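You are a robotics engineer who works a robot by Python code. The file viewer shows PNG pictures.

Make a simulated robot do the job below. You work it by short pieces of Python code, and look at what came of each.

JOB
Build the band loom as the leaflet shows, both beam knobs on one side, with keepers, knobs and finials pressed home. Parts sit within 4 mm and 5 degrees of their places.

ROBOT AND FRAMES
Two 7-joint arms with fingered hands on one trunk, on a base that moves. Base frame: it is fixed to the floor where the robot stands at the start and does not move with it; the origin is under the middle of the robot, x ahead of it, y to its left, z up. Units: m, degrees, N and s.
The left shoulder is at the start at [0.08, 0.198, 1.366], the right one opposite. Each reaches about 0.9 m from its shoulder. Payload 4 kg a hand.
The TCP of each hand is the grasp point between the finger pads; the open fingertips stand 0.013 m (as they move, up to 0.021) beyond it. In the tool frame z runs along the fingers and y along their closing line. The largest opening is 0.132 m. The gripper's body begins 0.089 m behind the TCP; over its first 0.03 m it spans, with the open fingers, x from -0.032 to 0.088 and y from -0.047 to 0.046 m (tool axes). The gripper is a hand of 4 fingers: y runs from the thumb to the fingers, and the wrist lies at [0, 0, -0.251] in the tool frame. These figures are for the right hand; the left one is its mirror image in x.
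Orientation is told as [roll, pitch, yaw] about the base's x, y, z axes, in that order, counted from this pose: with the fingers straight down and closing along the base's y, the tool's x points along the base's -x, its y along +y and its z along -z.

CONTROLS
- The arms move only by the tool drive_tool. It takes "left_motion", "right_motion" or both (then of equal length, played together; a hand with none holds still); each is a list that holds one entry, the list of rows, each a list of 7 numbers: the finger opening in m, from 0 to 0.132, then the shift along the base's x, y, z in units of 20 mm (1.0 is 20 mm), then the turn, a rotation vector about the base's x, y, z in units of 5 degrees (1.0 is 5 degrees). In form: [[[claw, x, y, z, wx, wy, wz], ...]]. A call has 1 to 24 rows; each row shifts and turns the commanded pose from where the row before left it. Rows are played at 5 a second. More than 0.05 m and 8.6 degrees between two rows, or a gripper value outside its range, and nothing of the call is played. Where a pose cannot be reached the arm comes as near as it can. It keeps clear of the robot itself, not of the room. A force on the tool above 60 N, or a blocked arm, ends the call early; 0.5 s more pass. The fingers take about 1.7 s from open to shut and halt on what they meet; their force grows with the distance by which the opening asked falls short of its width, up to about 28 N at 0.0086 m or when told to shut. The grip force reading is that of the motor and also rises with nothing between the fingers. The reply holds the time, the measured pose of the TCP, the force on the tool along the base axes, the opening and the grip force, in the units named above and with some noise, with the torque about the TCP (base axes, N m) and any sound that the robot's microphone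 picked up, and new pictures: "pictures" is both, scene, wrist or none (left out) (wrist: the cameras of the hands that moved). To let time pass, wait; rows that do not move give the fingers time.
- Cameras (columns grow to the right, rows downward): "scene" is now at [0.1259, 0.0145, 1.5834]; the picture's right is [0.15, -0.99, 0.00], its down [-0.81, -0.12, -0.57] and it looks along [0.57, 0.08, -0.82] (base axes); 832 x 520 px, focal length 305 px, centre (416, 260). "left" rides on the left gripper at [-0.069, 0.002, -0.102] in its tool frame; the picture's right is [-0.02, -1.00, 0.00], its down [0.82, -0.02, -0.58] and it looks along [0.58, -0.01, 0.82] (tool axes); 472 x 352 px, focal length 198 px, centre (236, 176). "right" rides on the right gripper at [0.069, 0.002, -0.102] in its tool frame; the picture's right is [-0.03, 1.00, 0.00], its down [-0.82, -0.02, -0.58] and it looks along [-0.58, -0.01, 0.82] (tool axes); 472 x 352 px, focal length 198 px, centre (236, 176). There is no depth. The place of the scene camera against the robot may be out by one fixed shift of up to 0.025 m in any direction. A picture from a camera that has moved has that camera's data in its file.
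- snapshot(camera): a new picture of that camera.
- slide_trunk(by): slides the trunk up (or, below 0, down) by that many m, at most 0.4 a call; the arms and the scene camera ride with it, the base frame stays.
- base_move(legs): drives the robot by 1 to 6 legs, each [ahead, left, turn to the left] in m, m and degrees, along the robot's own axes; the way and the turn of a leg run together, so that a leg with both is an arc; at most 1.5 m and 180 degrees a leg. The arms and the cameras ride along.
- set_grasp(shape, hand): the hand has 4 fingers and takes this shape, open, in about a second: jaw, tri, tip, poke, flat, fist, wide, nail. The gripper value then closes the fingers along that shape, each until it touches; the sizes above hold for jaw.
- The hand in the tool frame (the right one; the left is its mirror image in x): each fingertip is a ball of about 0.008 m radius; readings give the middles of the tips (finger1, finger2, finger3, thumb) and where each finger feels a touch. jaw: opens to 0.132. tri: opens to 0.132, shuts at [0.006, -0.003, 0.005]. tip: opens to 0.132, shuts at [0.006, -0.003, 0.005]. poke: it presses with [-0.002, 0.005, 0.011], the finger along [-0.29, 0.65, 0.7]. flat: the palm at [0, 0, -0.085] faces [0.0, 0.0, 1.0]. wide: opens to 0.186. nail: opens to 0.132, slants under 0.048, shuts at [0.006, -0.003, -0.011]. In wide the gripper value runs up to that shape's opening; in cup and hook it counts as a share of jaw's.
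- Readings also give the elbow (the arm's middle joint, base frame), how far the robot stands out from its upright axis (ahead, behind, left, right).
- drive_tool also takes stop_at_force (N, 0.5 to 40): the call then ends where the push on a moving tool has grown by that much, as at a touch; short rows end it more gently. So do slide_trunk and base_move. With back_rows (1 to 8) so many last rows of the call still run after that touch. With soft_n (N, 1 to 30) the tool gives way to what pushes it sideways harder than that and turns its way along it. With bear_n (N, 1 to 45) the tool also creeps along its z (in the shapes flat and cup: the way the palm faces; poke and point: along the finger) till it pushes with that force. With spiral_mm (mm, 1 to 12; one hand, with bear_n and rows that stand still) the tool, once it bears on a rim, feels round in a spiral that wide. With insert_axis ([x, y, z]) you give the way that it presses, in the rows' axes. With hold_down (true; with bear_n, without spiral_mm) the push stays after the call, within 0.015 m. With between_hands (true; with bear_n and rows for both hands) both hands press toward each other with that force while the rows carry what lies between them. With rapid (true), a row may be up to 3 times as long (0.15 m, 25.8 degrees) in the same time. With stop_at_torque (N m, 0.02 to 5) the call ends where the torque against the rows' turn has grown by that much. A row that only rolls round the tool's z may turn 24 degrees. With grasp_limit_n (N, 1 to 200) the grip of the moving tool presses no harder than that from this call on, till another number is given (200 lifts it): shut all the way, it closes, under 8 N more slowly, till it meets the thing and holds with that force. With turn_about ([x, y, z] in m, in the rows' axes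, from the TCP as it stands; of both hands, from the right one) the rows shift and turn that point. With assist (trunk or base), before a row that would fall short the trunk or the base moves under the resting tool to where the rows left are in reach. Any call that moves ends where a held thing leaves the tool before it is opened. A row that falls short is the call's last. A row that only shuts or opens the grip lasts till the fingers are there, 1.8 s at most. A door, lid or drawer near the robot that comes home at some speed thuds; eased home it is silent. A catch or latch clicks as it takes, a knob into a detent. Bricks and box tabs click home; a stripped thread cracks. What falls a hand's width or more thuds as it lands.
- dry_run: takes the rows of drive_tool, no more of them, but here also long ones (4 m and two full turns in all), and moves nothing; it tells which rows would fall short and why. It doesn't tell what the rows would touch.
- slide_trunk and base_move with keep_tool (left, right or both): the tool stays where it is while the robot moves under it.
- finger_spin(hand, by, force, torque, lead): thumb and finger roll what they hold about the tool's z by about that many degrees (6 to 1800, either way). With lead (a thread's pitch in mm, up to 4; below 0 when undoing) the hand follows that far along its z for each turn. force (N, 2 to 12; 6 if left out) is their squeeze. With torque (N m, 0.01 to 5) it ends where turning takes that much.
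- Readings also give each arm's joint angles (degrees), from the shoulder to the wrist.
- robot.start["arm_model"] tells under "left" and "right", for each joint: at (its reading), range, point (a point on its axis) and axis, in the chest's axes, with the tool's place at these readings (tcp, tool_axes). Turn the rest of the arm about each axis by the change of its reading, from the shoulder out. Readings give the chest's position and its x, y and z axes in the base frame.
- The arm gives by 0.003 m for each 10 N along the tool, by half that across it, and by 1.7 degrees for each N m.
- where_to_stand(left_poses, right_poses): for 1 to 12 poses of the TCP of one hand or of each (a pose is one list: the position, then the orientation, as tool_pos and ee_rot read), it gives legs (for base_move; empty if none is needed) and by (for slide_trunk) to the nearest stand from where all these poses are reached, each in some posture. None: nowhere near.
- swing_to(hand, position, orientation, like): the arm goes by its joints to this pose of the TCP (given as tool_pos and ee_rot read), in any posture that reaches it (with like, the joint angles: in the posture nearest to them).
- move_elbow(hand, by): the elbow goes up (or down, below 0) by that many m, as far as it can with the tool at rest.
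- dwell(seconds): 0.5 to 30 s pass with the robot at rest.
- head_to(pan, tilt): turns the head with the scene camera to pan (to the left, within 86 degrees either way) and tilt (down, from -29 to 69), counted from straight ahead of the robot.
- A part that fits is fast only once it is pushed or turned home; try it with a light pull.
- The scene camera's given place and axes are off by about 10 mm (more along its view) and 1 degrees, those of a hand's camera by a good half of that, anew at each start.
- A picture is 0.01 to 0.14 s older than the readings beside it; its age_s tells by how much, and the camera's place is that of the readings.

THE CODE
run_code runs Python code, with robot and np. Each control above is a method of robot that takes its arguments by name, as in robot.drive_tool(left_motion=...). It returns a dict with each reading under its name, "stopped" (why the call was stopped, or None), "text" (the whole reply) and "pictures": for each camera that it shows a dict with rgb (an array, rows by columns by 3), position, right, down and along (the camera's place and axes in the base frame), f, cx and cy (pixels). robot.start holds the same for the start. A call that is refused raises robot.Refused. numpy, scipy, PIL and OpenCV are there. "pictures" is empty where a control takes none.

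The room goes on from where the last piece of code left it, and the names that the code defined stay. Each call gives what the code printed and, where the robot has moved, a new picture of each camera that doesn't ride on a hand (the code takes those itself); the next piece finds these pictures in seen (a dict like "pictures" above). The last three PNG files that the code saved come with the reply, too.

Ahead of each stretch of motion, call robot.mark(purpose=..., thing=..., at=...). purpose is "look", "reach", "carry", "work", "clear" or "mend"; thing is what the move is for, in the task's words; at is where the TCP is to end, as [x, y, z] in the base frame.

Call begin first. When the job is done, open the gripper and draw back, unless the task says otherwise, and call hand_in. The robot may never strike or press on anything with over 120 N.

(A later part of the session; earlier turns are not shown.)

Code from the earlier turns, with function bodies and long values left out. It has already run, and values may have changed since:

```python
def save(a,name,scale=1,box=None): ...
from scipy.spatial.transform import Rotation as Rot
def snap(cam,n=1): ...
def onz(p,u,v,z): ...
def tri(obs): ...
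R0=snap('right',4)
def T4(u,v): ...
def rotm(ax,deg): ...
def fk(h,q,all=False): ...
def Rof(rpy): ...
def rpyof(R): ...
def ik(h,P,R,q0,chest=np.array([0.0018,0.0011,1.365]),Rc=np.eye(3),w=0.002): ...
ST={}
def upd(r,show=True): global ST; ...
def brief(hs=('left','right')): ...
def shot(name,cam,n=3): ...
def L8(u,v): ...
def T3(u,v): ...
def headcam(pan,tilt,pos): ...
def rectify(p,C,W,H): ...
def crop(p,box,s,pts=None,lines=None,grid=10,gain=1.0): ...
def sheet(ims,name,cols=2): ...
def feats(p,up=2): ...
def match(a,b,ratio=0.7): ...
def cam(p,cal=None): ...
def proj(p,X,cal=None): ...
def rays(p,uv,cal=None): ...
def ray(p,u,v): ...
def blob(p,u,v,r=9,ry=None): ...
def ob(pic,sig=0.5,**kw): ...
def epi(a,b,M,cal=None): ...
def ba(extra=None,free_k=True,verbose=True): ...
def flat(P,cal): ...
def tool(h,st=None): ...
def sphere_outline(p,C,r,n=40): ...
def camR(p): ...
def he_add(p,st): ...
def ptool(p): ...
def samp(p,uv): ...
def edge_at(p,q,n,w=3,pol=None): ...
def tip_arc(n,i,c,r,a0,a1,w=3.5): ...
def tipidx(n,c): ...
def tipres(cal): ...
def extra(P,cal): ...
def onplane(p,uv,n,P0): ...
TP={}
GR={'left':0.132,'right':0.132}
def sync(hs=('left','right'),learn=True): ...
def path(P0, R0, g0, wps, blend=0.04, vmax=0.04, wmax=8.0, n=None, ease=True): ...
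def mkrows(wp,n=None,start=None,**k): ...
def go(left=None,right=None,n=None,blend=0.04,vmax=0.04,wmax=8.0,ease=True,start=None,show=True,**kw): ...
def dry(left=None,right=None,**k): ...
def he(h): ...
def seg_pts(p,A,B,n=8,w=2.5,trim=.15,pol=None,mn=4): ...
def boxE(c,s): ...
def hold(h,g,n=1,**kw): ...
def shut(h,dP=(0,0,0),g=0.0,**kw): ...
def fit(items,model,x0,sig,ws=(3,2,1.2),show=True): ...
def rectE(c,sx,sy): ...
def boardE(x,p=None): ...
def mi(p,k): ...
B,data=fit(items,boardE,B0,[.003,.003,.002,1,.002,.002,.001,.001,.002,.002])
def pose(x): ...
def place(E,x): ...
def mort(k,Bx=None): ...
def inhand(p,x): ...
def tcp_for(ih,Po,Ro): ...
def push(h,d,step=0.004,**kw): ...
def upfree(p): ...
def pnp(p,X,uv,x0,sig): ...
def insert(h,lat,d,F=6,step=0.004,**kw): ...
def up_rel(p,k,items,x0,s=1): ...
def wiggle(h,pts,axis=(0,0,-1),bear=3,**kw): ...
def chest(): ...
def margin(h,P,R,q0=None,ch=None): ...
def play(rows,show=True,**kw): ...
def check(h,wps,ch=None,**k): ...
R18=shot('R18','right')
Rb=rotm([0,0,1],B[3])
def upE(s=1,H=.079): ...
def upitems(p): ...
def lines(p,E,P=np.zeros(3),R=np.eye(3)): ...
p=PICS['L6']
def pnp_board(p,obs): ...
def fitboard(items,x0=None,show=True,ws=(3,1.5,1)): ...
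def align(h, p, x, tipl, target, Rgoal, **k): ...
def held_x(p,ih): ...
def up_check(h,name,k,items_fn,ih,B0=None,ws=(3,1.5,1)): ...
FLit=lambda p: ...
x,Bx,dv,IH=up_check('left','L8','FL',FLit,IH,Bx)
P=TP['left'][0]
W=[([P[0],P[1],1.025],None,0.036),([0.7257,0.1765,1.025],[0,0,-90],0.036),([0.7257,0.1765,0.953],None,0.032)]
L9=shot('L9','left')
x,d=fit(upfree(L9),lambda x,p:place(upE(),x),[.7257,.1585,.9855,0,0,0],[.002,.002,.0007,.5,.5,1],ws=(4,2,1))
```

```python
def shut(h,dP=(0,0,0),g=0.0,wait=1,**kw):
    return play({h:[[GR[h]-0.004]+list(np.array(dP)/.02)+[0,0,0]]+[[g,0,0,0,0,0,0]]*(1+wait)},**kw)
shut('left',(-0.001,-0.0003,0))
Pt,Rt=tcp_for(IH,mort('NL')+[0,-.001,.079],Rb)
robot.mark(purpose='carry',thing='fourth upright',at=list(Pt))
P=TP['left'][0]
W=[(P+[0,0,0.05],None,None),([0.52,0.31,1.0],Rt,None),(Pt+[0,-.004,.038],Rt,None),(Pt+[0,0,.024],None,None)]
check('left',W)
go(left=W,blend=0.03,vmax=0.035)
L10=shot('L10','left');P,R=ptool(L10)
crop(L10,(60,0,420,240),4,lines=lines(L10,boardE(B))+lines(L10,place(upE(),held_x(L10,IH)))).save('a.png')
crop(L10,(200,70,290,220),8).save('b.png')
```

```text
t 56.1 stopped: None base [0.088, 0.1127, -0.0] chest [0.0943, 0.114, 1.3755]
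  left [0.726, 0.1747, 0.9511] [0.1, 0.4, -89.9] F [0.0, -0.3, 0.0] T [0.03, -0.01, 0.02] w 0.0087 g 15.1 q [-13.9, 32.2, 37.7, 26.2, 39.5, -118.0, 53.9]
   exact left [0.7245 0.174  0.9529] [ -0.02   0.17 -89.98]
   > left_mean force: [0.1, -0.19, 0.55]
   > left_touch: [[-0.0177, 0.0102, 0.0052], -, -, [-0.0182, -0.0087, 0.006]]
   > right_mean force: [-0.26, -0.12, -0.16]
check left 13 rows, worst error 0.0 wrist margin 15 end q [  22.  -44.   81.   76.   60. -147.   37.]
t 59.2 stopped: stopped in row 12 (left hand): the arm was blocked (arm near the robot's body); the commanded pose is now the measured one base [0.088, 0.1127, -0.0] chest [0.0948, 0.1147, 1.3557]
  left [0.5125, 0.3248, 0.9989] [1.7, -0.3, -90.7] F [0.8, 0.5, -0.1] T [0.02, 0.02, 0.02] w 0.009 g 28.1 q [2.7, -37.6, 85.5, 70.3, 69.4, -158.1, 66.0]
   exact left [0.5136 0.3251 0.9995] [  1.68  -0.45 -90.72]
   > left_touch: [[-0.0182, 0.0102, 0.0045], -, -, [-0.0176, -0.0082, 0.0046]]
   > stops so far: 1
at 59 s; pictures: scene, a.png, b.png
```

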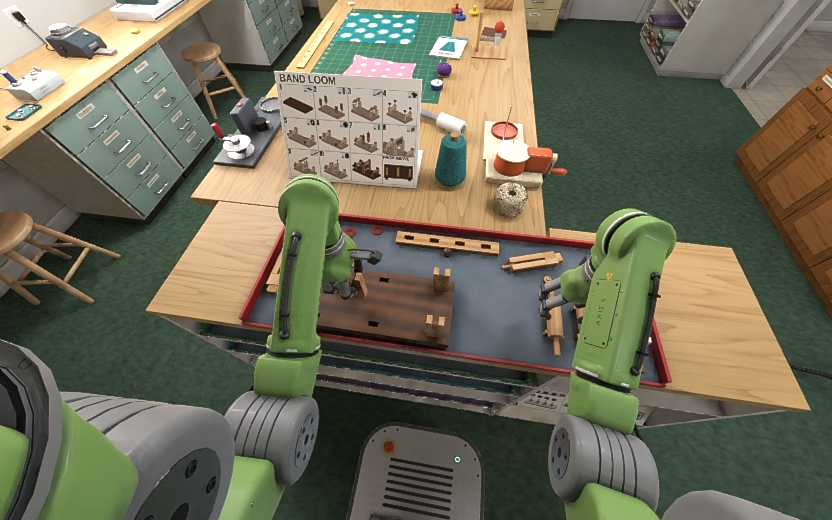

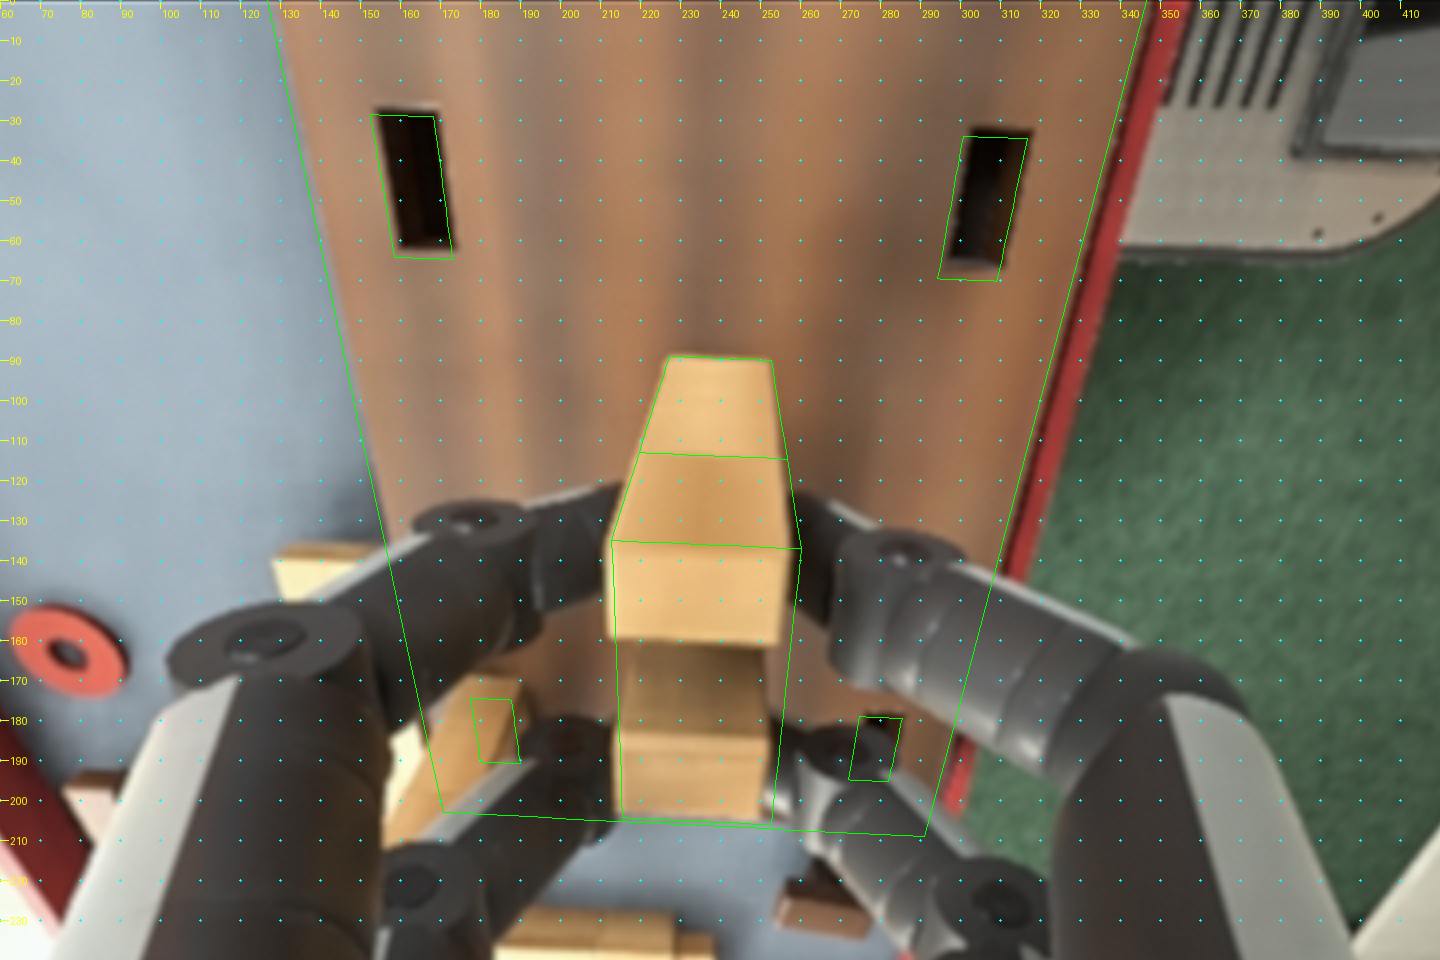

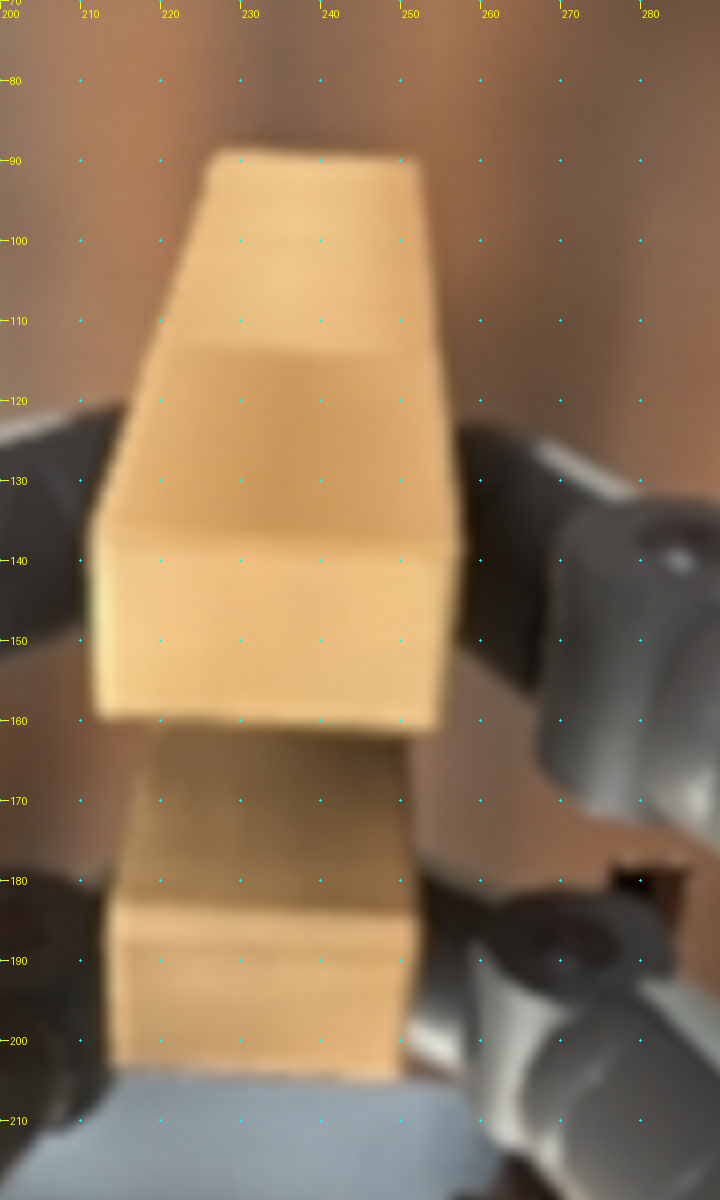

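```python
x,d=fit([(L10,0),(L10,2),(L10,3,.03,.9),(L10,4,.03,.9),(L10,5,.03,.25),(L10,6,.03,.25),(L10,5,.7,.9),(L10,6,.7,.85)],lambda x,p:place(upE(),x),held_x(L10,IH),[.001,.0005,.0005,1,1,1],ws=(3,1.5,1))
IH=inhand(L10,x)
Pt,Rt=tcp_for(IH,mort('NL')+[0,-.0015,.079],Rb);print(Pt,rpyof(Rt))
W=[(Pt+[0,-.004,.036],Rt,None),(Pt+[0,0,.023],None,None)]
dry(left=W)
print(robot.where_to_stand(left_poses=[list(Pt)+list(rpyof(Rt)),list(Pt+[0,0,.07])+list(rpyof(Rt))]))
print(ST['trunk travel left (down, up)'],ST['left_elbow'])
```

```text
fit [ 0.5151  0.3085  1.0341 -0.921   0.1206 -0.9436] 
 sd [0.0001 0.0002 0.0003 0.1144 0.1478 0.2054] 
 res [(0, -0.05), (2, -0.01), (3, -0.04), (4, 0.13), (5, 0.26), (6, 0.01), (5, 0.03), (6, -0.04)]
[0.4627 0.4241 0.9582] [  1.7984   0.467  -90.2715]
5 rows; left hand would fall short: row 2, 3, 4 (row 2: the arm would meet the robot's body; short by 0.022 m and 0.0 degrees; another posture of the arm reaches the last pose; with assist the robot looks for a place from which the rows are in reach)
left fingertips at the last pose, as now bent (base frame): [[0.478, 0.407, 0.976], [0.468, 0.443, 0.976], [0.459, 0.443, 0.976], [0.451, 0.407, 0.975]]
{'stopped': None, 'text': 'legs: [[-0.075, 0.0, 0.0]]\nby: 0.0', 'legs': [[-0.075, 0.0, 0.0]], 'by': 0.0, 'pictures': {}}
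[-0.767, 0.073] [0.2171, 0.3137, 1.1395]
at 59 s; pictures: scene
```

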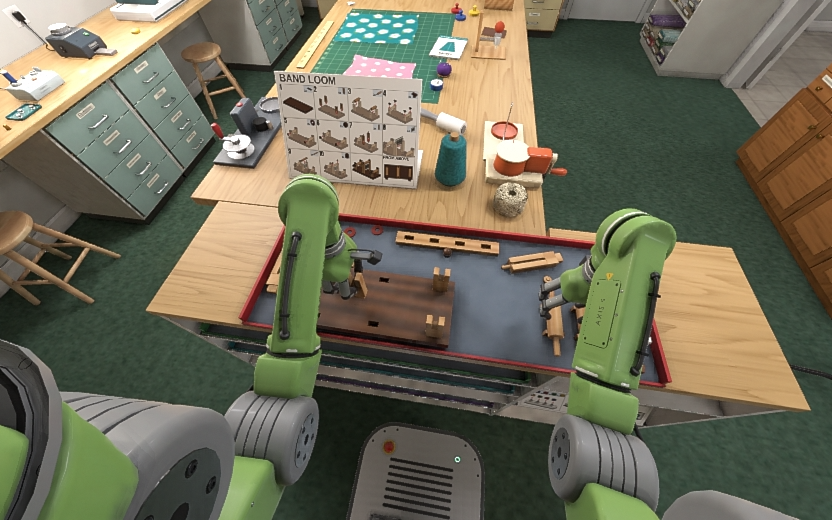

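```python
robot.mark(purpose='carry',thing='fourth upright',at=list(Pt))
r=upd(robot.base_move(legs=[[-0.06,0,0]],keep_tool='right'));sync(learn=False);print(TP['left'][0],TP['right'][0])
dry(left=W)
```

```text
t 61.2 stopped: None base [0.0316, 0.1193, -0.8] chest [0.0363, 0.1155, 1.357]
  left [0.4541, 0.3251, 0.9987] [1.7, -0.3, -90.7] F [-0.8, 0.1, -0.8] T [0.02, 0.04, -0.01] w 0.009 g 28.3 q [2.7, -37.7, 85.5, 70.3, 69.3, -158.1, 66.0]
  right [0.5366, -0.144, 0.964] [0.2, 0.3, 0.0] F [-0.6, -0.3, -0.4] T [0.01, -0.01, 0.0] w 0.0546 g 0.1 q [8.2, -7.7, 62.3, 60.0, 115.7, 153.1, 17.2]
[0.4549 0.3251 0.9993] [ 0.537  -0.1433  0.9653]
4 rows; every row is in reach
left fingertips at the last pose, as now bent (base frame): [[0.476, 0.406, 0.977], [0.467, 0.442, 0.977], [0.458, 0.442, 0.976], [0.449, 0.406, 0.976]]
at 61 s; pictures: scene
```

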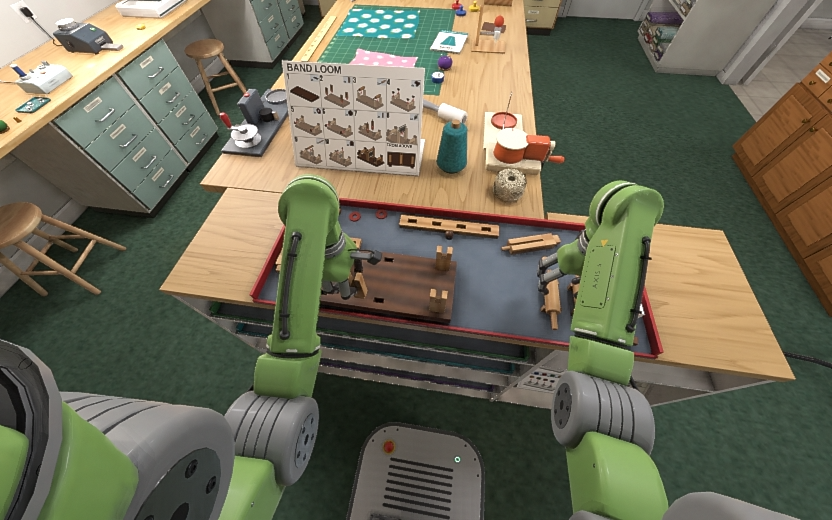

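```python
go(left=W,blend=0.02,vmax=0.03)
L11=shot('L11','left')
crop(L11,(60,0,420,240),4,lines=lines(L11,boardE(B))+lines(L11,place(upE(),held_x(L11,IH)))).save('a.png')
```

```text
t 62.7 stopped: None base [0.0316, 0.1193, -0.8] chest [0.0341, 0.1163, 1.3621]
  left [0.4605, 0.4259, 0.9807] [1.9, 0.2, -90.2] F [0.1, -0.1, -0.3] T [0.03, -0.02, 0.0] w 0.009 g 28.2 q [18.4, -31.0, 80.1, 66.0, 61.4, -149.1, 42.9]
   exact left [0.4613 0.4251 0.9821] [  1.81   0.39 -90.19]
   > left_touch: [[-0.0181, 0.0098, 0.0037], -, -, [-0.0181, -0.008, 0.0041]]
   > stops so far: 1
at 63 s; pictures: scene, a.png
```

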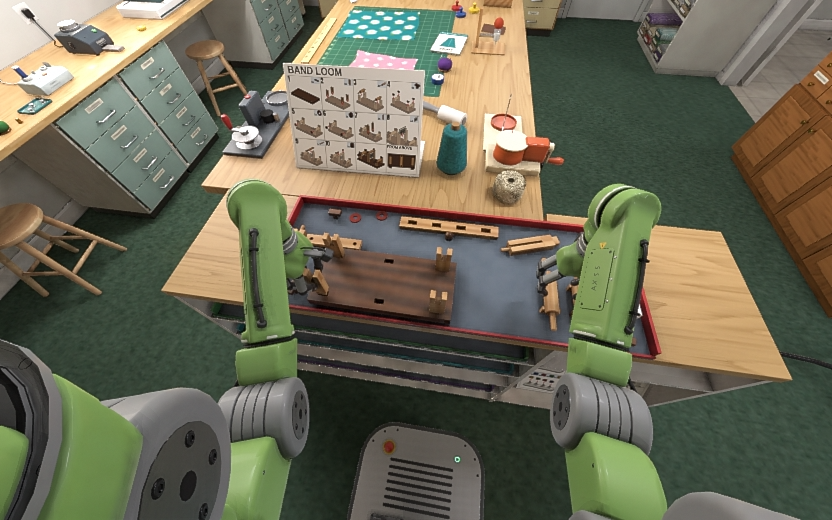

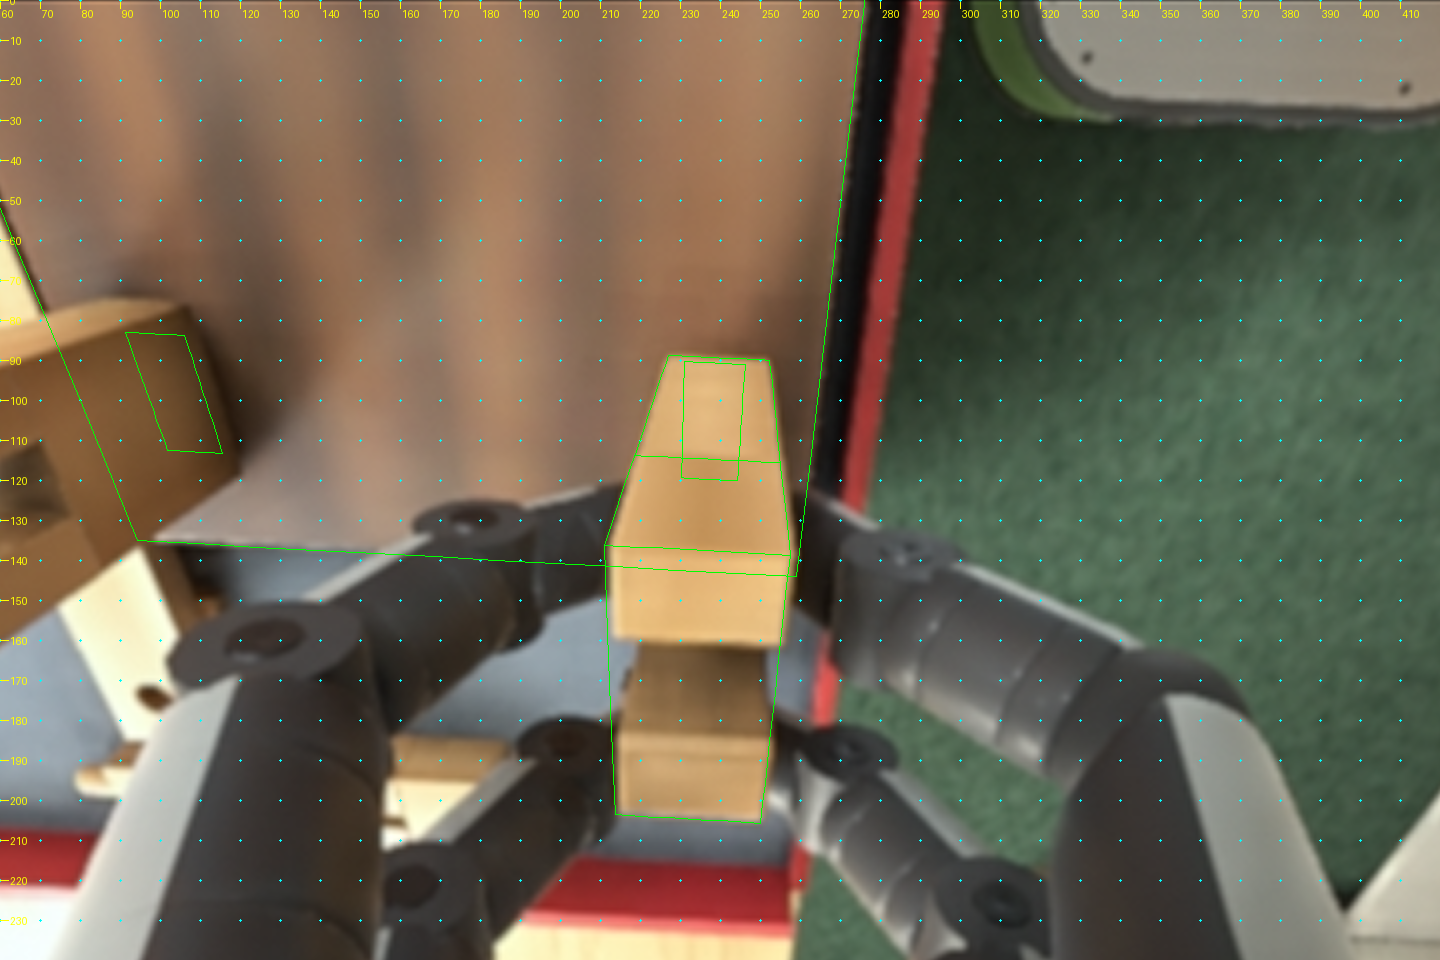

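```python
NLit=lambda p:[(p,1,.76,.83),(p,2,.06,.35),(p,3,.06,.3)]
x,Bx,dv,IH=up_check('left','L11','NL',NLit,IH,B,ws=(2.5,1.5,1))
assert np.linalg.norm(dv[:2])<0.003
r=insert('left',[dv[0]-.0002,dv[1]+.0002,0],[0,0,-.028],F=5)
x,Bx,dv,IH=up_check('left','L12','NL',NLit,IH,Bx)
```

```text
fit [ 0.4624  0.4081  1.0162 -0.0926 -0.3405 -0.3977] 
 sd [0.0001 0.0001 0.0003 0.1139 0.1436 0.2107] 
 res [(0, -0.02), (2, -0.01), (3, 0.07), (4, -0.05), (5, 0.18), (6, 0.02), (5, 0.04), (6, -0.06)]
fit [ 0.5203  0.2678  0.9135 -0.4713] 
 sd [0.0003 0.0004 0.0005 0.14  ] 
 res [(2, 0.04), (3, 0.04)]
tenon tip [0.463  0.408  0.9192] mortise [0.4635 0.4083 0.9135] diff [ 0.0005  0.0003 -0.0057]
t 65.1 stopped: stopped in row 8 (left hand): the force on the tool changed by as much as was asked; the commanded pose now lies on the row's line, as far along as the tool got base [0.0316, 0.1193, -0.8] chest [0.034, 0.1164, 1.3621]
  left [0.4624, 0.424, 0.9577] [1.8, 0.2, -90.2] F [-0.8, 0.9, 1.2] T [0.0, 0.07, -0.02] w 0.0091 g 28.5 q [18.2, -29.3, 74.4, 67.8, 57.5, -144.3, 39.1]
   exact left [0.4628 0.4234 0.9571] [  1.83   0.29 -90.23]
   > left_touch: [[-0.018, 0.0101, 0.0028], -, -, [-0.0181, -0.0085, 0.0045]]
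   > stops so far: 1
   went [ 0.0015 -0.0017 -0.0249]
fit [ 0.464   0.4064  0.9915  0.0442 -0.027  -0.5396] 
 sd [0.0001 0.0001 0.0003 0.1163 0.1451 0.2311] 
 res [(0, -0.14), (2, 0.02), (3, 0.19), (4, -0.1), (5, 0.06), (6, -0.03), (5, -0.06), (6, -0.02)]
fit [ 0.5206  0.2662  0.9135 -0.4755] 
 sd [0.0003 0.0004 0.0005 0.1371] 
 res [(2, -0.01), (3, 0.01)]
tenon tip [0.4641 0.4065 0.8945] mortise [0.4637 0.4067 0.9135] diff [-0.0003  0.0002  0.019 ]
at 65 s; pictures: scene, a.png
```

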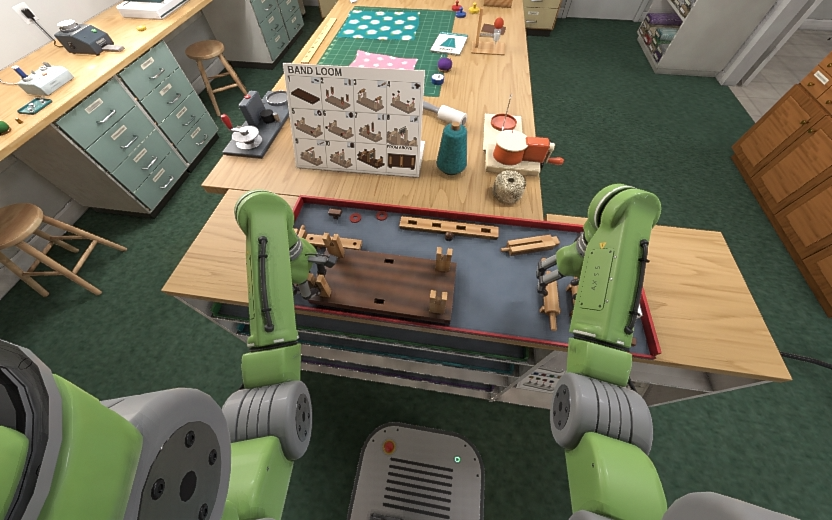

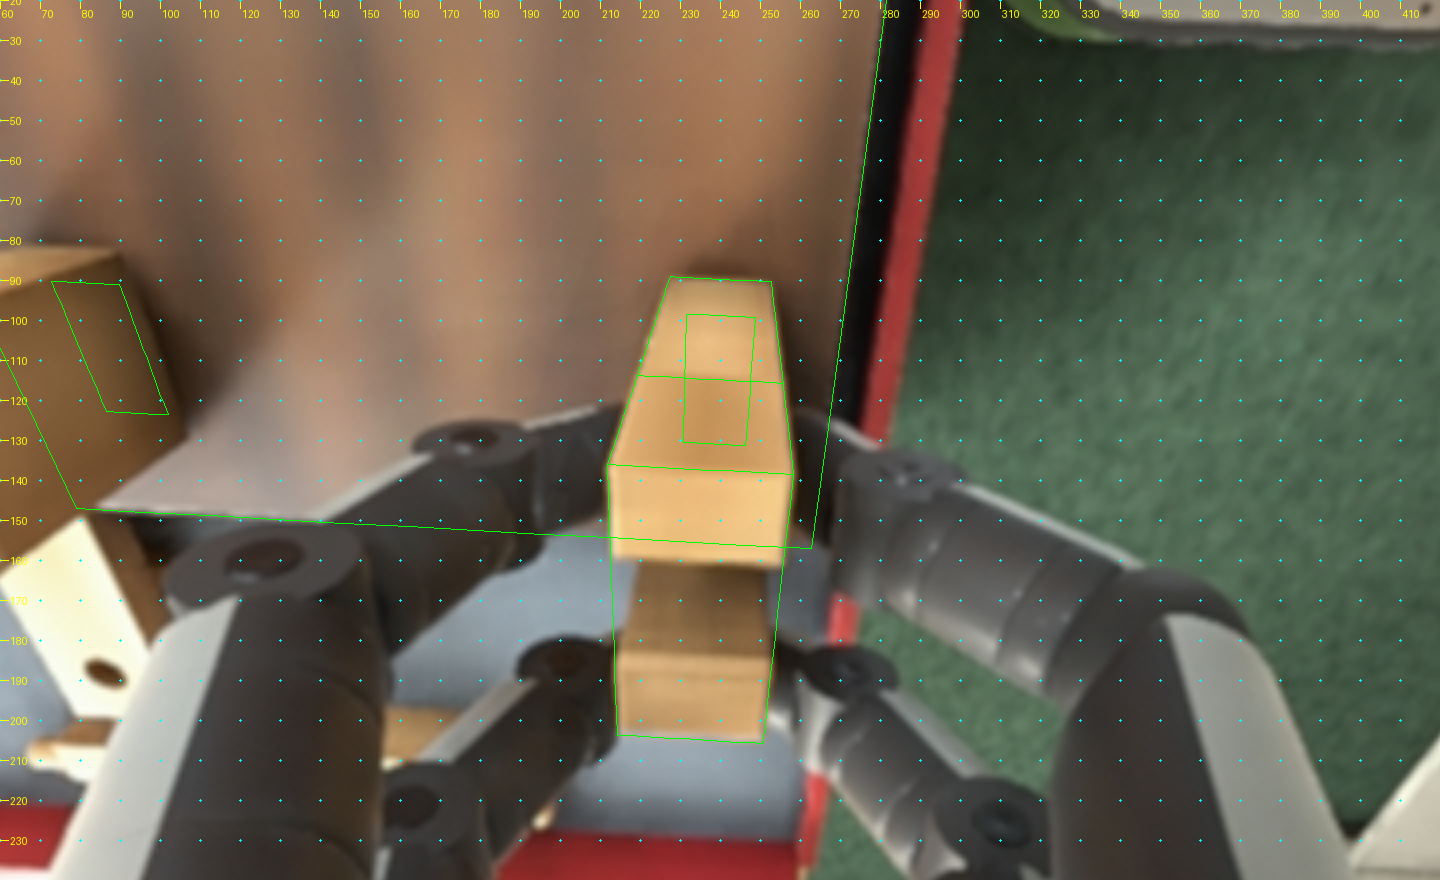

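```python
R19=shot('R19','right')
def cyl_sil(p,A,Bp,r):
    o=cam(p)[0];A=np.array(A,float);Bp=np.array(Bp,float);u=(Bp-A)/np.linalg.norm(Bp-A)
    v=o-A;v-=u*(v@u);D=np.linalg.norm(v);v/=D;w=np.cross(u,v);c=r/D;s=np.sqrt(max(1e-6,1-c*c))
    return [(A+r*(c*v+k*s*w),Bp+r*(c*v+k*s*w)) for k in(1,-1)]
def circE(C,u,r,ref=(0,0,1),n=16):
    u=np.array(u,float)/np.linalg.norm(u);a=np.array(ref,float);a=a-u*(a@u);a/=np.linalg.norm(a);b=np.cross(u,a)
    t=(np.arange(n+1)-.5)*2*np.pi/n;rr=r*(1+(1/np.cos(np.pi/n)-1)*.75)
    q=np.array(C)+rr*(np.cos(t)[:,None]*a+np.sin(t)[:,None]*b)
    return [(q[i],q[i+1]) for i in range(n)]   # segment 0 is centred on ref
def beamE(x,p):
    cx,cy,cz,yaw,pit,r,Lb,ra,La,Ls=x;C=np.array([cx,cy,cz]);u=rotm([0,0,1],yaw)@rotm([0,1,0],pit)@[1,0,0]
    n,f=C-u*Lb/2,C+u*Lb/2
    return cyl_sil(p,n,f,r)+cyl_sil(p,n-u*La,n,ra)+cyl_sil(p,f,f+u*Ls,ra)+circE(n,u,r)+circE(f,u,r)+circE(n-u*La,u,ra-.001)+circE(f+u*Ls,u,ra-.001)
def beamit(p): return [(p,0,.25,.7),(p,1,.25,.7),(p,2,.1,.8),(p,3,.1,.8),(p,6),(p,7),(p,21),(p,22),(p,23),(p,37),(p,38),(p,54)]
bx0=[.5435,-.1415,.908,0,0,.016,.094,.006,.042,.018]
bx,d=fit(beamit(R19)+beamit(R18)+[(R0,0,.3,.7),(R0,1,.3,.7),(R0,2),(R0,3)]+[(R0,38+k) for k in range(0,16,2)]+[(R0,22),(R0,6)],beamE,bx0,[.002,.002,.002,1,.1,.001,.003,.0005,.003,.003])
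sheet([crop(R19,(190,10,290,220),6,lines=lines(R19,beamE(bx,R19))),crop(R0,(150,210,220,300),10,lines=lines(R0,beamE(bx,R0)))],'a.png')
print(TP['right'][0])
```

```text
fit [ 0.5418 -0.1416  0.9067 -0.0365  0.0395  0.0162  0.0916  0.006   0.0428  0.0222] 
 sd [0.0002 0.0001 0.0003 0.1062 0.1091 0.0001 0.0003 0.0001 0.0001 0.0005] 
 res [(0, 0.4), (1, 0.29), (2, 0.78), (3, 0.61), (23, 0.92), (37, 0.66), (38, 0.17), (54, 0.3), (0, -0.35), (1, -0.33), (2, -0.22), (3, -0.52), (6, -0.18), (7, -0.05), (21, 0.06), (22, -0.26), (23, -0.02), (37, -0.02), (38, -0.08), (54, -0.33), (0, -0.13), (1, -0.18), (2, 0.2), (3, -0.08), (38, 0.23), (40, 0.37), (42, 0.31), (44, 0.35), (46, 0.23), (48, 0.33), (50, -0.98), (22, 0.09), (6, 0.88)]
[ 0.5348 -0.1433  0.9644]
at 65 s; pictures: a.png
```

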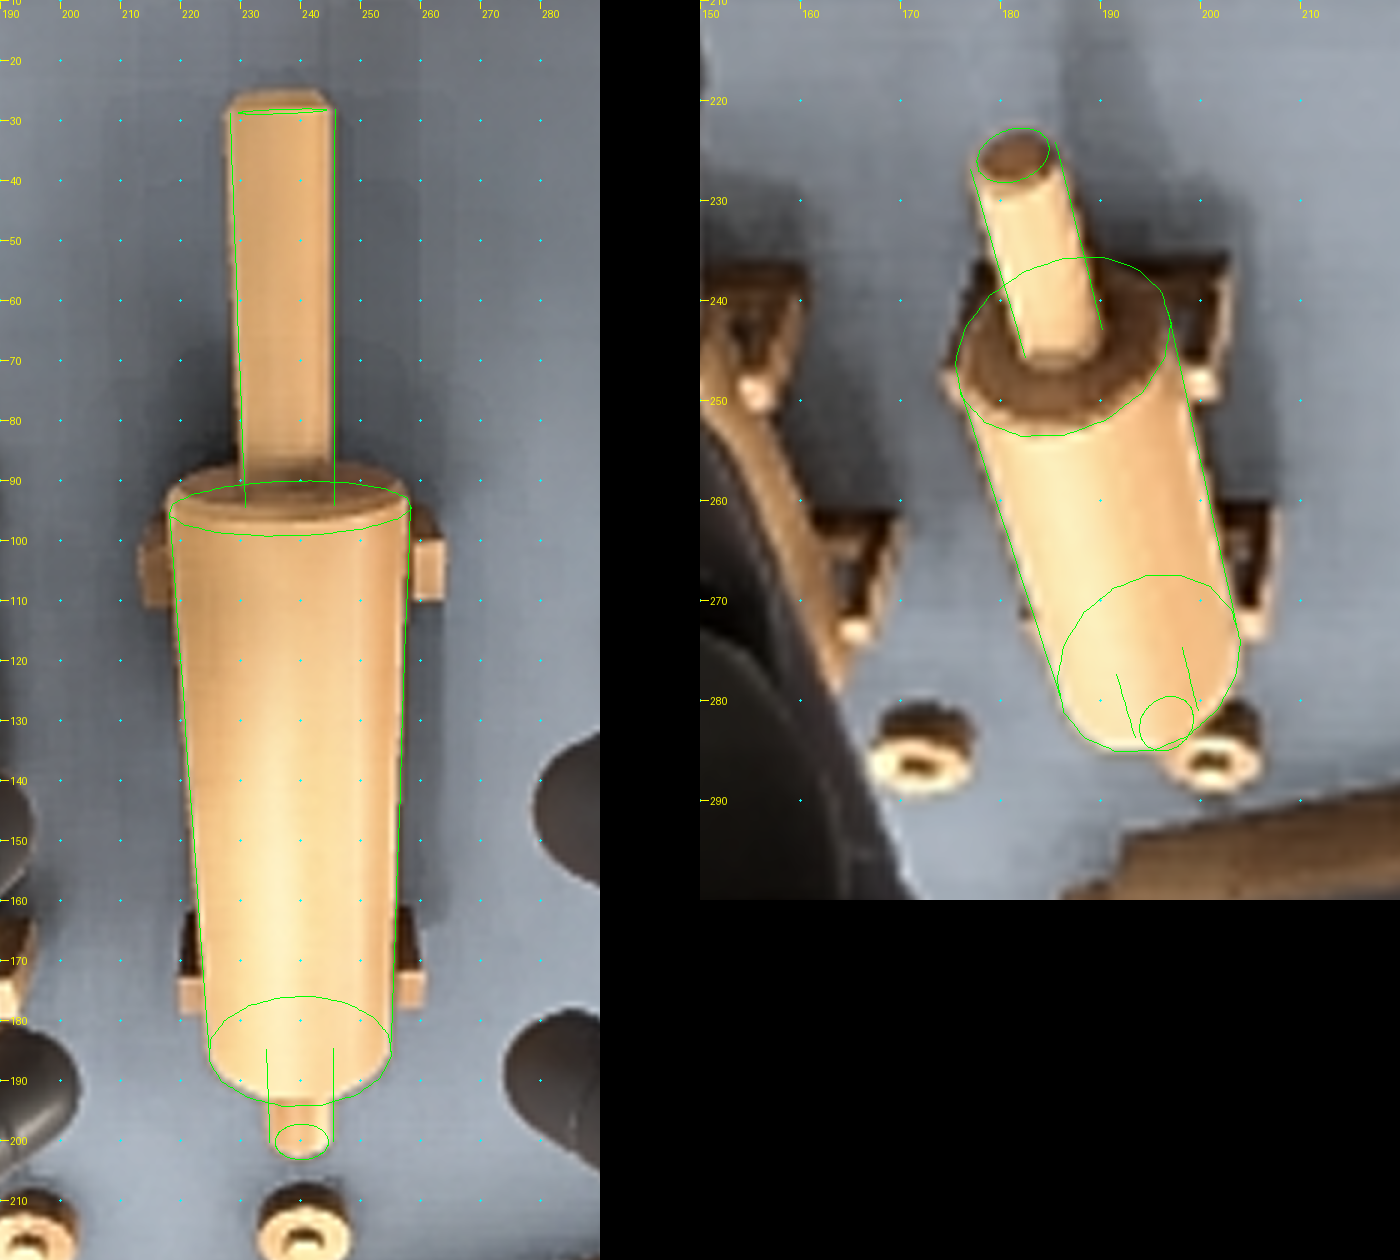

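```python
robot.mark(purpose='clear',thing='fourth upright',at=[0.463,0.424,1.02])
hold('left',0.034,show=False)
robot.mark(purpose='reach',thing='first beam',at=[0.5405,-0.1416,0.911])
P=TP['left'][0]
WL=[([P[0],P[1],1.012],None,None),([P[0]+.01,P[1]+.055,1.014],[0,0,-80],None),([0.50,0.545,0.995],[0,0,0],0.04)]
WR=[([0.5405,-0.1416,0.95],[0,0,0],0.05),([0.5405,-0.1416,0.911],None,0.048)]
dry(left=WL,right=WR,blend=.012)
```

```text
14 rows; every row is in reach
left fingertips at the last pose, as now bent (base frame): [[0.516, 0.57, 0.988], [0.48, 0.569, 0.988], [0.48, 0.52, 0.988], [0.516, 0.52, 0.988]]
right fingertips at the last pose, as now bent (base frame): [[0.522, -0.107, 0.906], [0.558, -0.107, 0.906], [0.558, -0.176, 0.906], [0.522, -0.177, 0.906]]
at 67 s; pictures: scene
```

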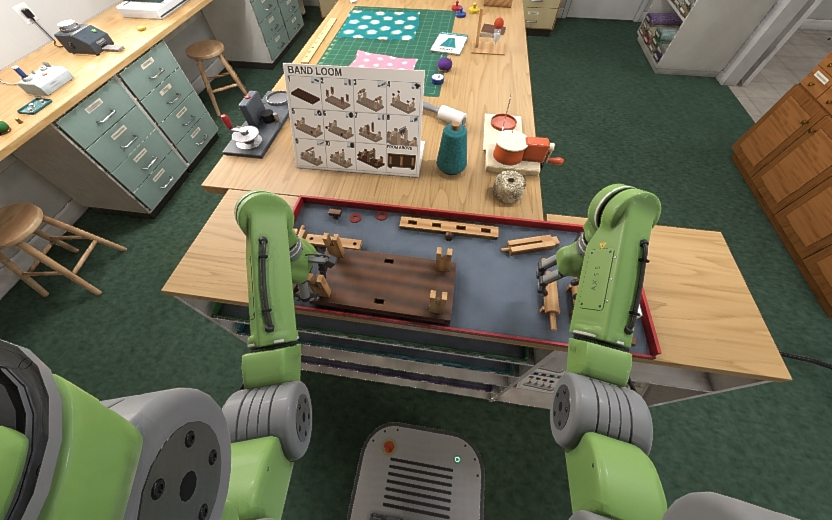

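```python
go(left=WL,right=WR,blend=.012)
R20=shot('R20','right');L13=shot('L13','left')
BDIM=[.016,.093,.006,.043,.021]
crop(R20,(150,0,330,280),5,lines=lines(R20,beamE(list(bx[:5])+BDIM,R20))).save('a.png');save(L13['rgb'],'b.png',3)
```

```text
t 70.6 stopped: None base [0.0316, 0.1193, -0.8] chest [0.0344, 0.117, 1.3574]
  left [0.4983, 0.5453, 0.9941] [0.1, 0.4, -0.2] F [-0.3, 0.2, -0.2] T [0.0, 0.02, -0.02] w 0.0389 g 0.1 q [31.2, -9.0, 87.6, 27.9, 50.6, -135.6, 109.5]
  right [0.5403, -0.1419, 0.9121] [0.2, 0.2, 0.0] F [-0.1, -0.9, -0.2] T [0.01, 0.0, 0.04] w 0.0483 g 0.0 q [7.8, -3.7, 48.2, 65.2, 125.0, 141.6, 26.8]
   exact left [0.4987 0.5442 0.9944] [ 0.02  0.21 -0.37]
   exact right [ 0.5407 -0.1401  0.912 ] [0.09 0.19 0.06]
   > stops so far: 1
at 71 s; pictures: scene, a.png, b.png
```

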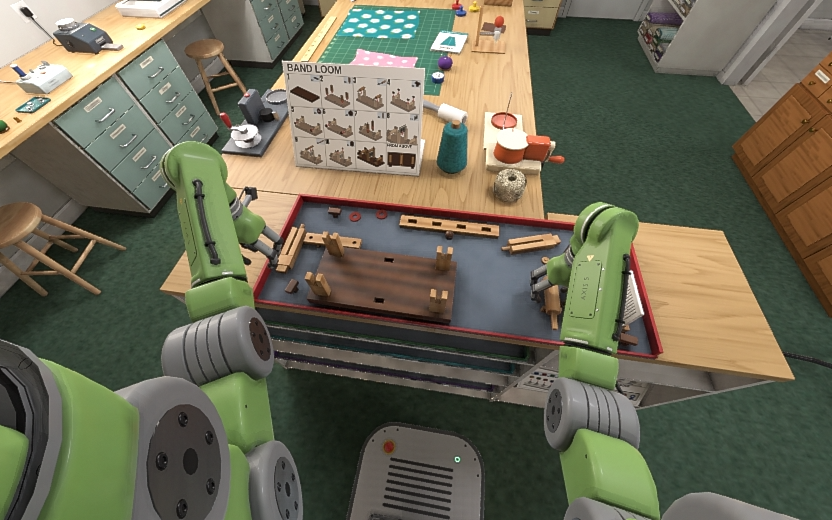

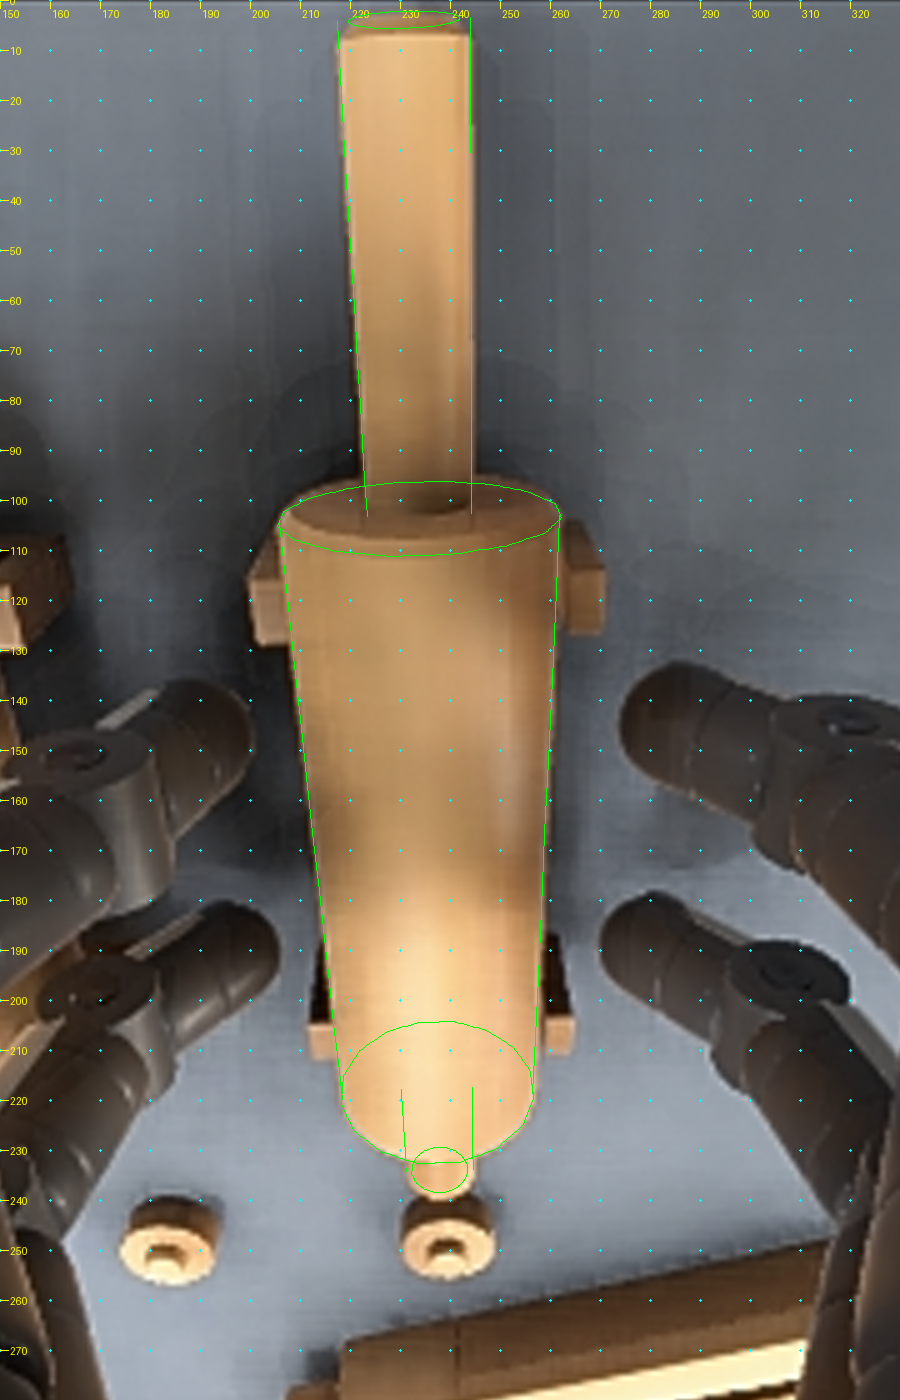

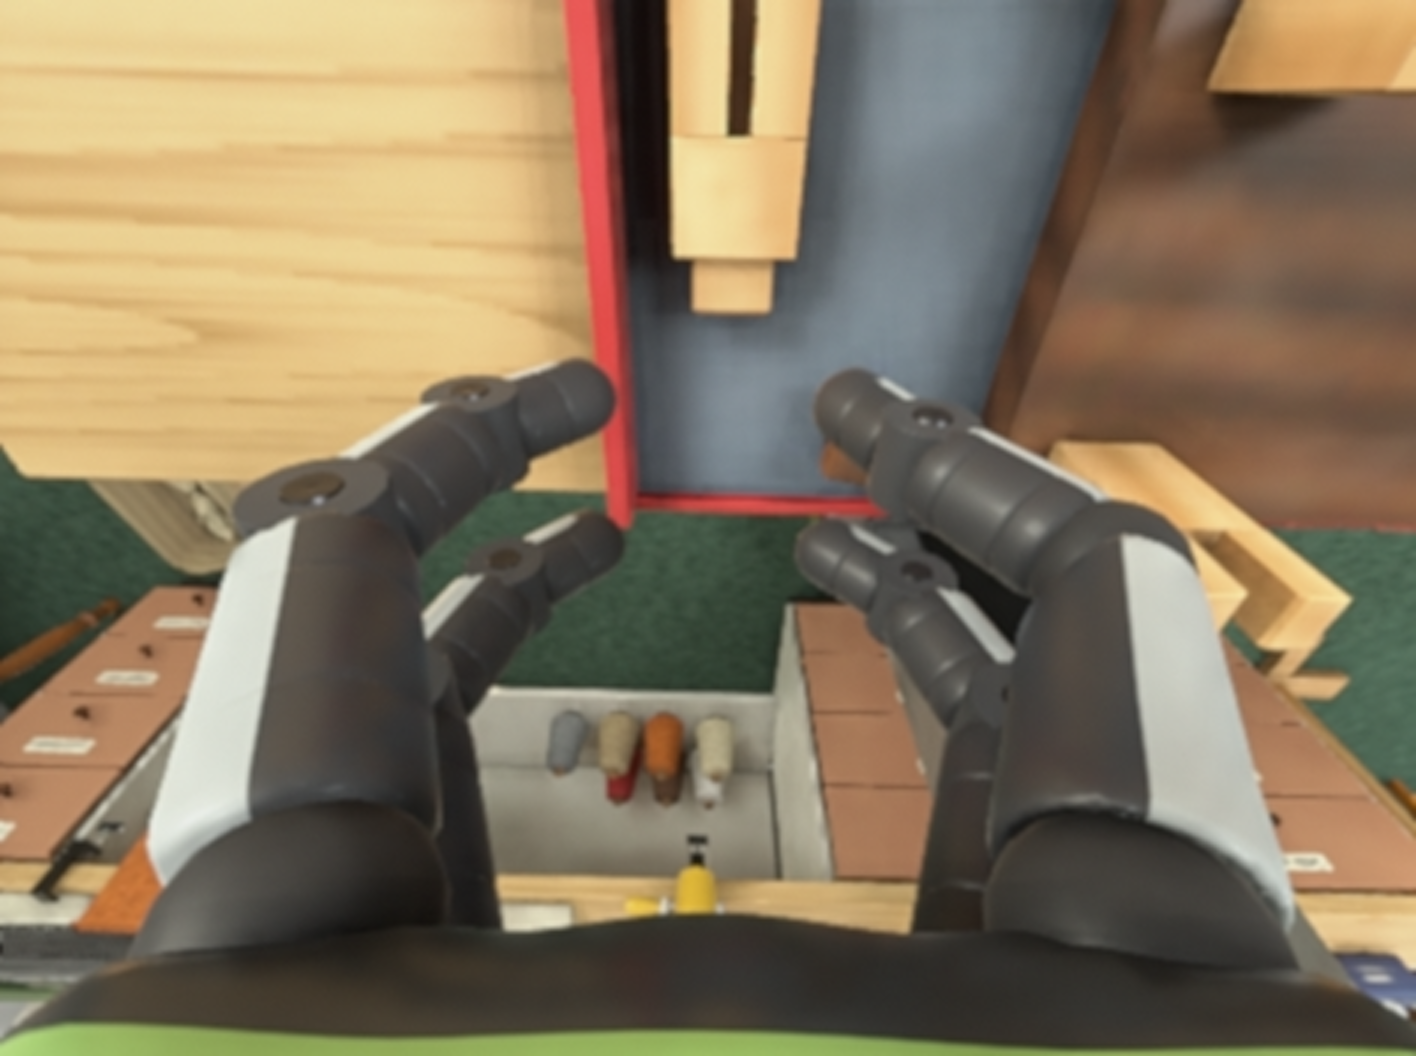

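```python
shut('right',(0,-0.0013,-0.001))
tgt=(mort('NL')+mort('FL'))/2
robot.mark(purpose='carry',thing='first beam',at=list(tgt+[0,0,.064]))
P=TP['right'][0]
go(right=[(P+[0,0,0.04],None,None),(P+[-.02,0.08,0.07],None,None)],blend=.02,vmax=.03)
upd(robot.slide_trunk(by=0.05),False)
upd(robot.base_move(legs=[[0,0.09,0]]));sync(learn=False)
R21=shot('R21','right');save(R21['rgb'],'a.png',3)
print(TP['right'][0],TP['left'][0])
```

```text
t 72.3 stopped: None base [0.0316, 0.1193, -0.8] chest [0.0344, 0.117, 1.3574]
  right [0.5408, -0.1438, 0.91] [0.2, 0.2, 0.0] F [-0.1, 0.8, -0.5] T [0.01, -0.03, 0.0] w 0.0256 g 27.9 q [8.0, -3.5, 47.7, 65.2, 125.3, 141.1, 27.0]
   exact right [ 0.5405 -0.1421  0.9102] [-0.02  0.12  0.03]
   > left_mean force: [0.2, 0.18, -0.23]
   > right_mean force: [-0.04, 0.15, -0.09]
   > right_touch: [[0.0179, 0.0155, 0.0041], [-0.0182, 0.0156, 0.0037], [-0.0185, -0.0139, 0.0029], [0.0182, -0.0141, 0.0022]]
   > stops so far: 1
t 74.0 stopped: None base [0.0316, 0.1193, -0.8] chest [0.0347, 0.1177, 1.3809]
  right [0.5203, -0.0624, 0.9794] [0.0, 0.0, -0.1] F [0.3, -0.4, -0.9] T [-0.01, 0.0, 0.02] w 0.0256 g 28.1 q [-2.9, -13.3, 64.1, 63.6, 116.6, 151.8, 29.4]
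   exact right [ 0.5216 -0.0615  0.9793] [-0.1  -0.09  0.06]
   > right_touch: [[0.0174, 0.0152, 0.0038], [-0.0177, 0.0163, 0.0043], [-0.0178, -0.0143, 0.0029], [0.0188, -0.0136, 0.0032]]
   > stops so far: 1
t 76.9 stopped: None base [0.0314, 0.207, 0.0] chest [0.0355, 0.2115, 1.429]
  left [0.4992, 0.6395, 1.0405] [-0.2, 0.3, -0.3] F [0.6, -0.3, 0.6] T [-0.04, 0.0, -0.06] w 0.0389 g 0.1 q [31.3, -9.2, 82.8, 31.6, 49.1, -133.4, 107.9]
  right [0.5214, 0.0321, 1.0304] [-0.2, 0.0, -0.1] F [0.0, 1.0, -0.5] T [-0.04, -0.01, -0.01] w 0.0256 g 27.5 q [-2.9, -13.3, 64.6, 63.2, 116.4, 152.2, 29.1]
[0.5221 0.0339 1.0313] [0.4994 0.6374 1.0413]
at 77 s; pictures: scene, a.png
```

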